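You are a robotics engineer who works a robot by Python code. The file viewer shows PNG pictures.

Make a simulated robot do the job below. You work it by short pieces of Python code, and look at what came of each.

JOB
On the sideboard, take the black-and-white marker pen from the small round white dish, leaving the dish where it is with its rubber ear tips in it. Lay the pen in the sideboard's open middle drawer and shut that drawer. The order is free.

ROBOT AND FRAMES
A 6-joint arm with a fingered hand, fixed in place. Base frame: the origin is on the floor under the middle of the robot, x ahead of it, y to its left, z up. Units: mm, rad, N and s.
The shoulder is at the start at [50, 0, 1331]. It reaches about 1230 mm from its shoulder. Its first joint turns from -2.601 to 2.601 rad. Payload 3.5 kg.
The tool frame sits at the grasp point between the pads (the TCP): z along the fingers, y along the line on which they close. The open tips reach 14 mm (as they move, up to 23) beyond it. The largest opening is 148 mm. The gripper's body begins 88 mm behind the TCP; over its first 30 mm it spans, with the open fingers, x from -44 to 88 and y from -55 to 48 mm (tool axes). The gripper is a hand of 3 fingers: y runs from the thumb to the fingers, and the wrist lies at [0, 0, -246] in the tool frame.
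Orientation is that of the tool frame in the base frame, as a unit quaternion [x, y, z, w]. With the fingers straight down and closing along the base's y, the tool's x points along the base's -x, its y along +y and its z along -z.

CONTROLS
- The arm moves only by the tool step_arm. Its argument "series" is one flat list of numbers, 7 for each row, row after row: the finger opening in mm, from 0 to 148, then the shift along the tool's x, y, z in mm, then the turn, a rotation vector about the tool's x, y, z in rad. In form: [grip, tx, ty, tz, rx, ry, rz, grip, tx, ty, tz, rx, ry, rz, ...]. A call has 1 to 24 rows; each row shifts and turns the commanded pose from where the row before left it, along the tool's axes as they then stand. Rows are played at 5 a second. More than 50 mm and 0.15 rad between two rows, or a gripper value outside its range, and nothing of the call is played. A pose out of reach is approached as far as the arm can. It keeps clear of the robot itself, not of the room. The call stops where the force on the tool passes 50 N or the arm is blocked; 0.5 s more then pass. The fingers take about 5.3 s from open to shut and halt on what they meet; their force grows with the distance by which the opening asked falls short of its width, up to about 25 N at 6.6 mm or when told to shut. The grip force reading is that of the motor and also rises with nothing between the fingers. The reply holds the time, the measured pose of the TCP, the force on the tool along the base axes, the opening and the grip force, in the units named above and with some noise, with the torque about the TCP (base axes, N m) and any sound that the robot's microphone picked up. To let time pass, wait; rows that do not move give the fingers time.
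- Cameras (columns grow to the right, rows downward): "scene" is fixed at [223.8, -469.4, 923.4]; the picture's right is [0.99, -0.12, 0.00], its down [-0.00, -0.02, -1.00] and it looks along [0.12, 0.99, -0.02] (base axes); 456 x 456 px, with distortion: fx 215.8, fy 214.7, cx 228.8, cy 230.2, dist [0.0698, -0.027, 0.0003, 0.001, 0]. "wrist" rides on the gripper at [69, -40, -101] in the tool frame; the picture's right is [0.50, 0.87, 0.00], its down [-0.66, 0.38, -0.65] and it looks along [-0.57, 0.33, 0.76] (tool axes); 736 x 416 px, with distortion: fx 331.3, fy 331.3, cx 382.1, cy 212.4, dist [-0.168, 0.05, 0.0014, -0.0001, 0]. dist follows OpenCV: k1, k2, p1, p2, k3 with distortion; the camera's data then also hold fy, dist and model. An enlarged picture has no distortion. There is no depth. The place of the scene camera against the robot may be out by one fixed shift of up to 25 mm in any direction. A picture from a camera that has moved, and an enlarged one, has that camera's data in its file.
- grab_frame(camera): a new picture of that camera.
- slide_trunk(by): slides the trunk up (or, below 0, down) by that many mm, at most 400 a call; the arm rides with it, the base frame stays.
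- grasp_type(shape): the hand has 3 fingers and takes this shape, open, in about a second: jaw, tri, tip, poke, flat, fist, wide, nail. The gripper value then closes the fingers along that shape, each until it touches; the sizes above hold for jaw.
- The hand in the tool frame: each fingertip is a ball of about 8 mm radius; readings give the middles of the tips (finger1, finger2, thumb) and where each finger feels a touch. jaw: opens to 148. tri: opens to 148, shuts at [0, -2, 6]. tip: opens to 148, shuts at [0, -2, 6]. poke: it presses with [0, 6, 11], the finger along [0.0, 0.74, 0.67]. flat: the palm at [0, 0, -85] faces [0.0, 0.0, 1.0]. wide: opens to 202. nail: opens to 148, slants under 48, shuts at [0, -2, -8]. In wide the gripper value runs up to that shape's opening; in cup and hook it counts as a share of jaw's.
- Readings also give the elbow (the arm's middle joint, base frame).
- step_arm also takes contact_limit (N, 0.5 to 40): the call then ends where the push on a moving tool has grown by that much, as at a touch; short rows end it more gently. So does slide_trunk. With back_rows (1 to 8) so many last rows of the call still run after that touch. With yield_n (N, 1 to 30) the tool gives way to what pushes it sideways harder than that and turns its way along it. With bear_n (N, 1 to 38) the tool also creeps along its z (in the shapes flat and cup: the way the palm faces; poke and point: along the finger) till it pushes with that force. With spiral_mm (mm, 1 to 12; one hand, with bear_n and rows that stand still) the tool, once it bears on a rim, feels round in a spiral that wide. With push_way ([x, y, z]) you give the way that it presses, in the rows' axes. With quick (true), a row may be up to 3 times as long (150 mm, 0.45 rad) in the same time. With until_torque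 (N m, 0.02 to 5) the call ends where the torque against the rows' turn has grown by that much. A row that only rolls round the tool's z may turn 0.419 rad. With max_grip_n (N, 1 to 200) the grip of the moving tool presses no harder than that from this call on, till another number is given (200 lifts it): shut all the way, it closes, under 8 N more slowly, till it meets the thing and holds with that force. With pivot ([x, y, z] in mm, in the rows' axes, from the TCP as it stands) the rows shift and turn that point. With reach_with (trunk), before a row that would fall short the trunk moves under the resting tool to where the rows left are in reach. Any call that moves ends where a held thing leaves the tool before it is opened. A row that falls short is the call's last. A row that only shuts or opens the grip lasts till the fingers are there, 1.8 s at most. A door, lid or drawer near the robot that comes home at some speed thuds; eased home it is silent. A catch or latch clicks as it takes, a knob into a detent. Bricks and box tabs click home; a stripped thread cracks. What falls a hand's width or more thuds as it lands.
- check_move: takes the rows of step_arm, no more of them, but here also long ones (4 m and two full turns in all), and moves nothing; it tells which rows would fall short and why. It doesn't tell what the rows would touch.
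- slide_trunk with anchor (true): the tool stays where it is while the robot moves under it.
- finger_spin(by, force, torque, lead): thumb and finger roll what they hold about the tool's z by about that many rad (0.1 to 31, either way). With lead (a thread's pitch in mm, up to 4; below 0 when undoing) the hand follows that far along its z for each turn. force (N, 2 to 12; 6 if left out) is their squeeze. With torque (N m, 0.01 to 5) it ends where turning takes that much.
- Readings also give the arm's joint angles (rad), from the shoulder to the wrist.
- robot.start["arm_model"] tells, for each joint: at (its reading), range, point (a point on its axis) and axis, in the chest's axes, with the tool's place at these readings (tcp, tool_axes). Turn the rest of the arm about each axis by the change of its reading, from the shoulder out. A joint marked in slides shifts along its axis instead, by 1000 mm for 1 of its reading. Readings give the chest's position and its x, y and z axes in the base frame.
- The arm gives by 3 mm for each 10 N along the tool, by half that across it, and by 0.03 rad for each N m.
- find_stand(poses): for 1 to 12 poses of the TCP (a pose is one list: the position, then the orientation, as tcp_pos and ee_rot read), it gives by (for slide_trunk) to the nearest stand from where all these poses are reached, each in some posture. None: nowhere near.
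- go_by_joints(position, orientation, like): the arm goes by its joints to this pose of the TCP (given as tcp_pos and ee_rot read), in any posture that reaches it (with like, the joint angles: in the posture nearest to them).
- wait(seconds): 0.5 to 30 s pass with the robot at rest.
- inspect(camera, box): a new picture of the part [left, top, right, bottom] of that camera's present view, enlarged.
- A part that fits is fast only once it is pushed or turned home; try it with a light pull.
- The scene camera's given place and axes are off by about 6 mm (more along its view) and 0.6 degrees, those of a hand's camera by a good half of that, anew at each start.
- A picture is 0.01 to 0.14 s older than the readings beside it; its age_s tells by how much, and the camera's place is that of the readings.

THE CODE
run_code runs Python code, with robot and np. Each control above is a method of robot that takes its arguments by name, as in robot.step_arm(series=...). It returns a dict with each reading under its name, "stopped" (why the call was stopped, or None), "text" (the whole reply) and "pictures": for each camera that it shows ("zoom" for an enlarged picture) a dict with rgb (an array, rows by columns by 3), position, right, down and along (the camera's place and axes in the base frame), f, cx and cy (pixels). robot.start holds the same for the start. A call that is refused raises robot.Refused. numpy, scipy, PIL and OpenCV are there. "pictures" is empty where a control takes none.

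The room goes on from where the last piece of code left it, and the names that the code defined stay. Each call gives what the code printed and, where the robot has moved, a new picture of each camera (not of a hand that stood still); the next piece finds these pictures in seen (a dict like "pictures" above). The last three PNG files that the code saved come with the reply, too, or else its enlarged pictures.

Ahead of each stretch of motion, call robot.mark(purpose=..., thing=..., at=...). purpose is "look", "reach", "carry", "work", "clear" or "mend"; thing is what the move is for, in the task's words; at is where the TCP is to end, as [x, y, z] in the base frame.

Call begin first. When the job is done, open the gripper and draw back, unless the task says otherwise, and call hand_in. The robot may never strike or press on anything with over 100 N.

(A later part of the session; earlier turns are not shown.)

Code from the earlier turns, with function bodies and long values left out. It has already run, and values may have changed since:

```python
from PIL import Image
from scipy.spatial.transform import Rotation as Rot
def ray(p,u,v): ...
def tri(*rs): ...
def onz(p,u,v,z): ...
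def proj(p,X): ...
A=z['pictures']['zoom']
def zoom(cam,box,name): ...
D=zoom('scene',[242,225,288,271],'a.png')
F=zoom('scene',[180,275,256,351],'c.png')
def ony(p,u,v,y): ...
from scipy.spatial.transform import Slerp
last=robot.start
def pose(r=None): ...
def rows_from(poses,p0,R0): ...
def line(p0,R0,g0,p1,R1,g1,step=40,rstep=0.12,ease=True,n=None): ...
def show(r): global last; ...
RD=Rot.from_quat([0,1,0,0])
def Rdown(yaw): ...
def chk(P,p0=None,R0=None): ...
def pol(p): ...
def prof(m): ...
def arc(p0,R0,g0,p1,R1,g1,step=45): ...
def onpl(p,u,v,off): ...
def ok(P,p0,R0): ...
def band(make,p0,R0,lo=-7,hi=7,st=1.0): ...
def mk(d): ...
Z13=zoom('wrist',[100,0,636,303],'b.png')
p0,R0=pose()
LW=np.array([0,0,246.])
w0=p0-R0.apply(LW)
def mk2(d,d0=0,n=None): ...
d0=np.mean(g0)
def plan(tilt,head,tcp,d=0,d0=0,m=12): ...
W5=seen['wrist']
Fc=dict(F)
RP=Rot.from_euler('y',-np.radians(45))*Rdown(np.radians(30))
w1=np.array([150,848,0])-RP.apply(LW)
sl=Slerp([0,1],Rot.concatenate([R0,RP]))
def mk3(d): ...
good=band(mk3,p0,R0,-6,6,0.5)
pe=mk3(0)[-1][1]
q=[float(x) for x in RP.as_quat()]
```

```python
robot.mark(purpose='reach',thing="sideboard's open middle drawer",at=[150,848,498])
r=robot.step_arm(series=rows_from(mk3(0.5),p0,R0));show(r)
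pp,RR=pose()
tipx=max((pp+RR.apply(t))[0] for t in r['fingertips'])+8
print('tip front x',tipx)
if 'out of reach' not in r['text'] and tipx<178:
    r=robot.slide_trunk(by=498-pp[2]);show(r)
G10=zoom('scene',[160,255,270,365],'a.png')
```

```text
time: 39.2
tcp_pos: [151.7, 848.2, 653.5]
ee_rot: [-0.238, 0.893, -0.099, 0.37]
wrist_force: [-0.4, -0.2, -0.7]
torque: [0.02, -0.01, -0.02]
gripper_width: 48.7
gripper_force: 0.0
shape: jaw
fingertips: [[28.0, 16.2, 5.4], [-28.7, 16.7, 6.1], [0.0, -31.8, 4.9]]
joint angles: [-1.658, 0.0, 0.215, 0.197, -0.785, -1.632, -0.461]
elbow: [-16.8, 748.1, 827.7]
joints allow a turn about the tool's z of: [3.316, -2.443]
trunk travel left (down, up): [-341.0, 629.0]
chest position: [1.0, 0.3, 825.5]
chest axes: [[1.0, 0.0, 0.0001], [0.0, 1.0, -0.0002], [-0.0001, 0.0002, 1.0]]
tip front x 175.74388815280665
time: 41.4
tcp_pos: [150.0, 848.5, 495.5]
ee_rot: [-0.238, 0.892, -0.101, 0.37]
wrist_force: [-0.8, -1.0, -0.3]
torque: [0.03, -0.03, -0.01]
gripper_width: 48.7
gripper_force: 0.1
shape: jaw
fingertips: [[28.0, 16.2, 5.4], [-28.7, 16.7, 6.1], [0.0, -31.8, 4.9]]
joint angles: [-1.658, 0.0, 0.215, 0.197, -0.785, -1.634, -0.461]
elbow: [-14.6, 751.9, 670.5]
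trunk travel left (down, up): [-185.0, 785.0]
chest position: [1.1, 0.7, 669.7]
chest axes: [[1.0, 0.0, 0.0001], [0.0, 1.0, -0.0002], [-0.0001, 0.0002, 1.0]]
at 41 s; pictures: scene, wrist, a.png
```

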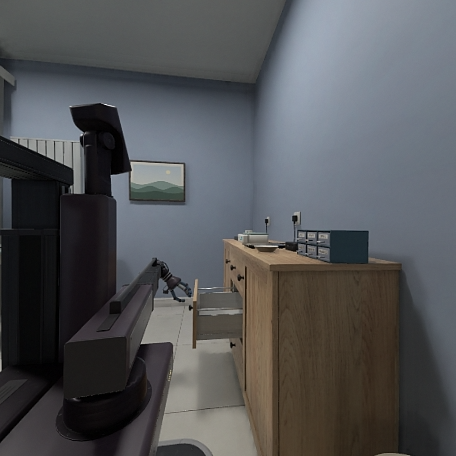

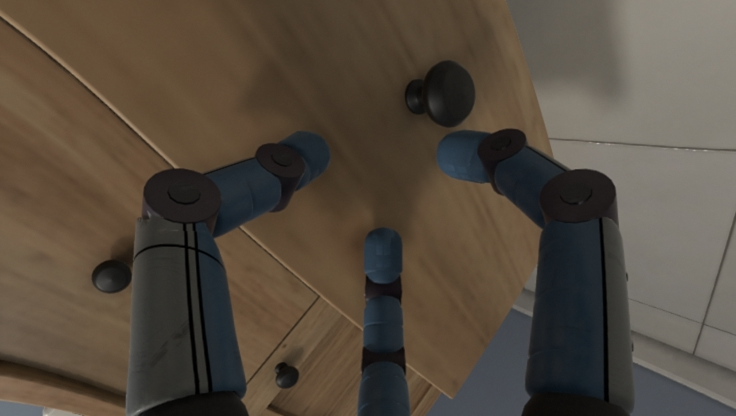

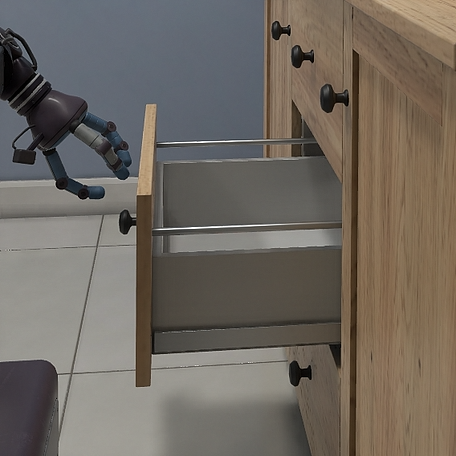

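```python
print(ony(G10,119,221,850),ony(G10,289,373,850),ony(G10,291,56,850))
robot.mark(purpose='work',thing="sideboard's open middle drawer",at=[417,848,496])
p0,R0=pose()
steps=np.array([4,5,5,5,7,10,13,15,15,15,15,15,15,15,15,15,15,13,10,7,5.]);X=np.cumsum(steps);print(X[-1])
g0=band(lambda d:[(48,p0+np.array([4,0,d]),R0)],p0,R0,-4,4,0.5);d0=np.mean(g0)
def mk4(d): return [(48,p0+np.array([x,0,d0+(d-d0)*x/X[-1]]),R0) for x in X]
good=band(mk4,p0,R0,-6,6,0.5);print(d0,np.mean(good),len(good))
slope=(np.mean(good)-d0)/X[-1]
r=robot.step_arm(series=rows_from(mk4(np.mean(good)),p0,R0));show(r)
G11=zoom('scene',[160,255,270,365],'a.png')
```

```text
[146.9 850.  433.2] [396.1 850.  193. ] [399.  850.  667.8]
234.0
-0.25 -0.25 14
time: 46.2
tcp_pos: [379.8, 849.9, 496.1]
ee_rot: [-0.238, 0.893, -0.099, 0.368]
wrist_force: [-8.2, 2.9, -0.3]
torque: [0.01, -0.02, -0.09]
gripper_width: 47.1
gripper_force: 0.1
shape: jaw
fingertips: [[27.0, 16.1, 5.9], [-27.7, 16.6, 6.5], [-0.2, -29.8, 6.3]]
touch: [-, [-29.7, 12.5, 15.4], [-5.6, -33.0, 15.8]]
joint angles: [-1.389, 0.0, 0.22, 0.204, -0.775, -1.443, -0.651]
elbow: [187.6, 752.9, 670.8]
joints allow a turn about the tool's z of: [3.665, -2.269]
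trunk travel left (down, up): [-185.0, 785.0]
chest position: [1.0, 0.8, 669.8]
chest axes: [[1.0, 0.0004, 0.0003], [-0.0004, 1.0, -0.0004], [-0.0003, 0.0004, 1.0]]
at 46 s; pictures: scene, wrist, a.png
```

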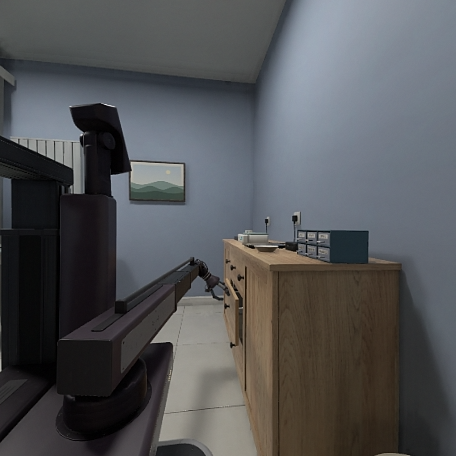

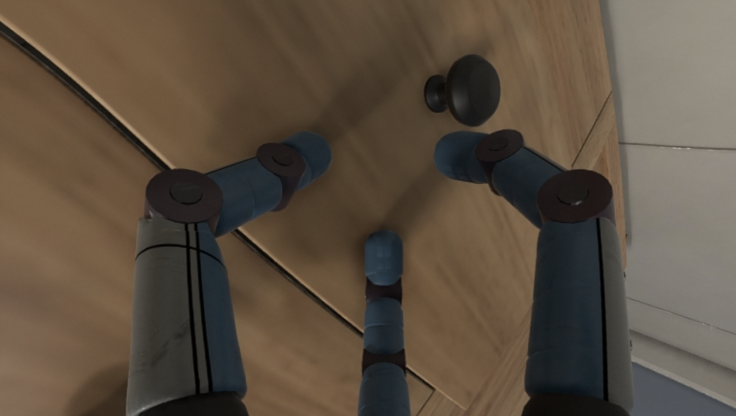

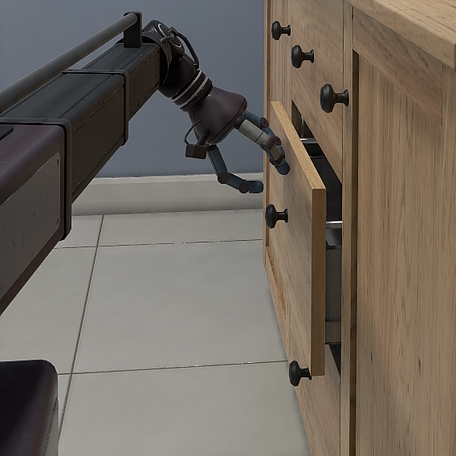

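```python
p0,R0=pose()
X=np.cumsum([4,5,5,5,5,4,3,3,2,2,2,2,2,2.])
P=[(48,p0+np.array([x,0,0]),R0) for x in X]
c=chk(P);print(c)
if c.startswith('every'):
    r=robot.step_arm(series=rows_from(P,p0,R0),contact_limit=9);show(r)
G12=zoom('scene',[160,255,270,365],'a.png')
```

```text
every row is in reach
time: 49.6
tcp_pos: [416.3, 848.8, 497.3]
ee_rot: [-0.237, 0.893, -0.1, 0.369]
wrist_force: [-7.6, 2.0, 1.3]
torque: [-0.05, -0.07, -0.13]
gripper_width: 46.8
gripper_force: 0.1
shape: jaw
fingertips: [[27.0, 16.1, 5.9], [-28.4, 16.1, 5.5], [0.5, -30.6, 5.5]]
touch: [-, -, [-4.9, -34.0, 14.9]]
joint angles: [-1.347, 0.0, 0.223, 0.208, -0.773, -1.419, -0.677]
elbow: [217.7, 751.2, 670.8]
joints allow a turn about the tool's z of: [3.665, -2.269]
trunk travel left (down, up): [-185.0, 785.0]
chest position: [1.1, 0.7, 669.9]
chest axes: [[1.0, -0.0006, 0.0004], [0.0006, 1.0, -0.0001], [-0.0004, 0.0001, 1.0]]
heard: click
stopped in row 14: the force on the tool changed by as much as was asked; the commanded pose now lies on the row's line, as far along as the tool got
at 50 s; pictures: scene, wrist, a.png
```

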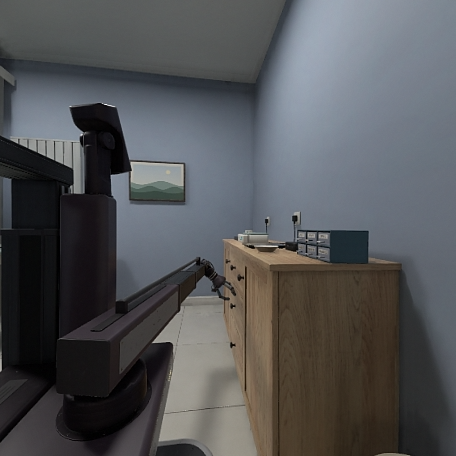

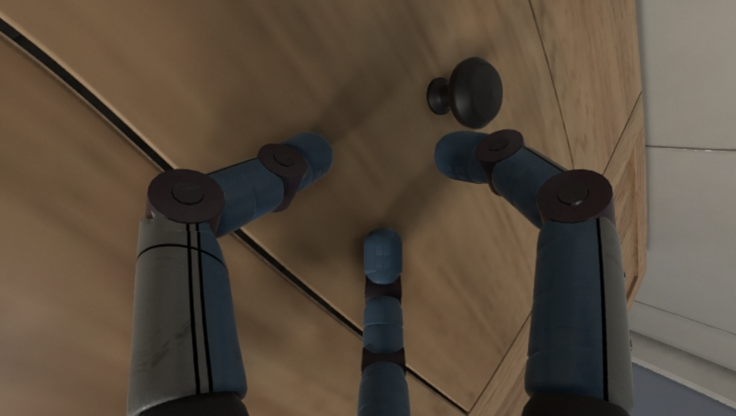

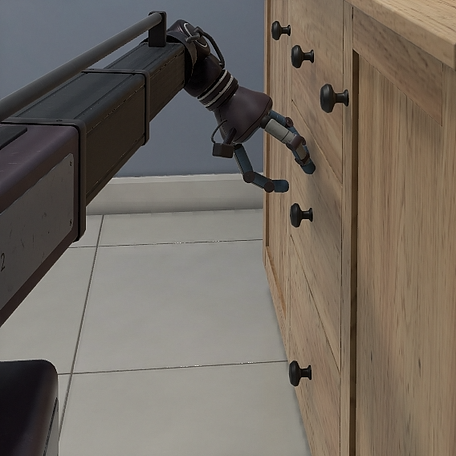

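```python
p0,R0=pose()
X=np.cumsum([6,12,18,22,24,24,22,18,10,4.])
robot.mark(purpose='clear',thing="sideboard's middle drawer",at=[float(p0[0]-X[-1]),float(p0[1]),float(p0[2])])
gs=[48,48,60,75,90,105,120,135,148,148]
g0=band(lambda d:[(48,p0+np.array([-6,0,d]),R0)],p0,R0,-4,4,0.5);d0=np.mean(g0)
def mk5(d): return [(g,p0+np.array([-x,0,d0+(d-d0)*x/X[-1]]),R0) for g,x in zip(gs,X)]
good=band(mk5,p0,R0,-6,6,0.5);print(d0,np.mean(good))
r=robot.step_arm(series=rows_from(mk5(np.mean(good)),p0,R0));show(r)
G13=zoom('scene',[180,265,270,355],'a.png')
D2=zoom('scene',[242,225,288,271],'b.png')
A2=zoom('scene',[215,205,315,285],'c.png')
Image.fromarray(np.hstack([D['rgb'],D2['rgb']])).save('b.png')
Image.fromarray(np.hstack([A['rgb'],A2['rgb']])).save('c.png')
```

```text
-1.0 -1.0
time: 52.4
tcp_pos: [259.1, 847.9, 496.8]
ee_rot: [-0.239, 0.892, -0.099, 0.37]
wrist_force: [-0.3, -0.1, -0.2]
torque: [-0.01, 0.01, 0.03]
gripper_width: 148.1
gripper_force: 0.0
shape: jaw
fingertips: [[71.0, 41.0, 6.0], [-71.0, 41.3, 5.8], [0.4, -83.6, 5.7]]
joint angles: [-1.529, 0.0, 0.211, 0.197, -0.785, -1.543, -0.552]
elbow: [81.4, 747.2, 669.7]
joints allow a turn about the tool's z of: [3.491, -2.443]
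trunk travel left (down, up): [-185.0, 785.0]
chest position: [1.2, 0.7, 669.8]
chest axes: [[1.0, 0.0, 0.0001], [0.0, 1.0, -0.0002], [-0.0001, 0.0002, 1.0]]
at 52 s; pictures: scene, wrist, a.png, b.png, c.png
```

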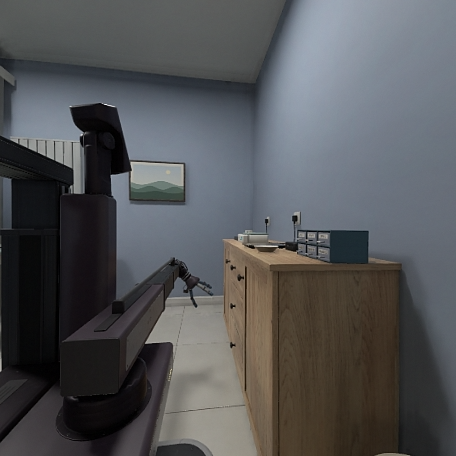

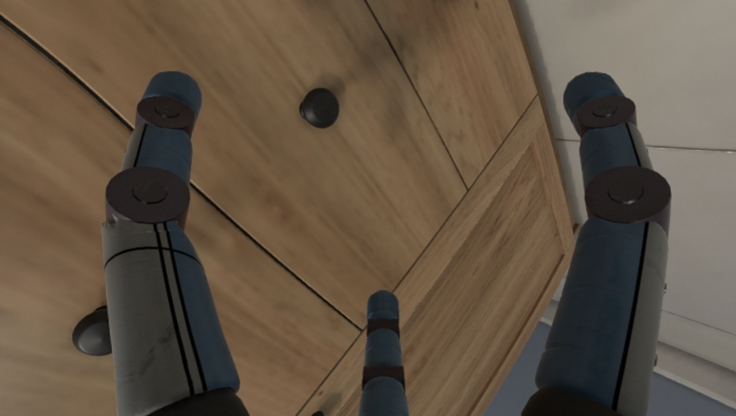

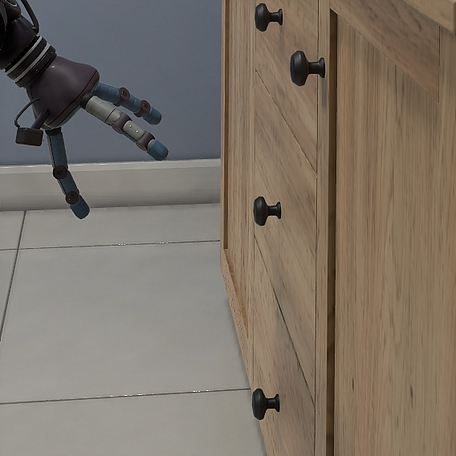

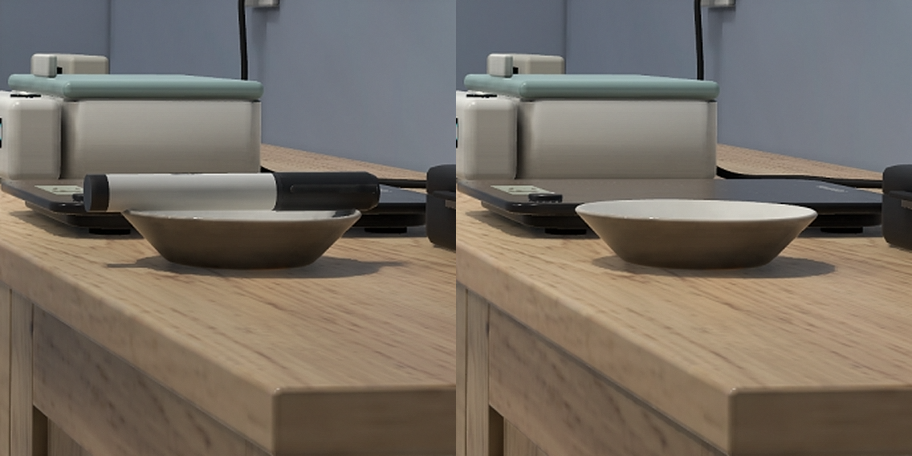

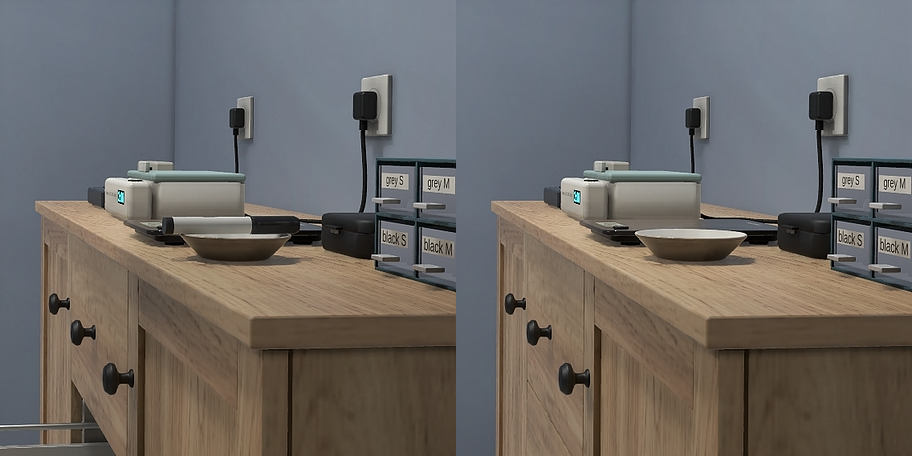

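Request:
hand_in()

```text
Handed in.
```

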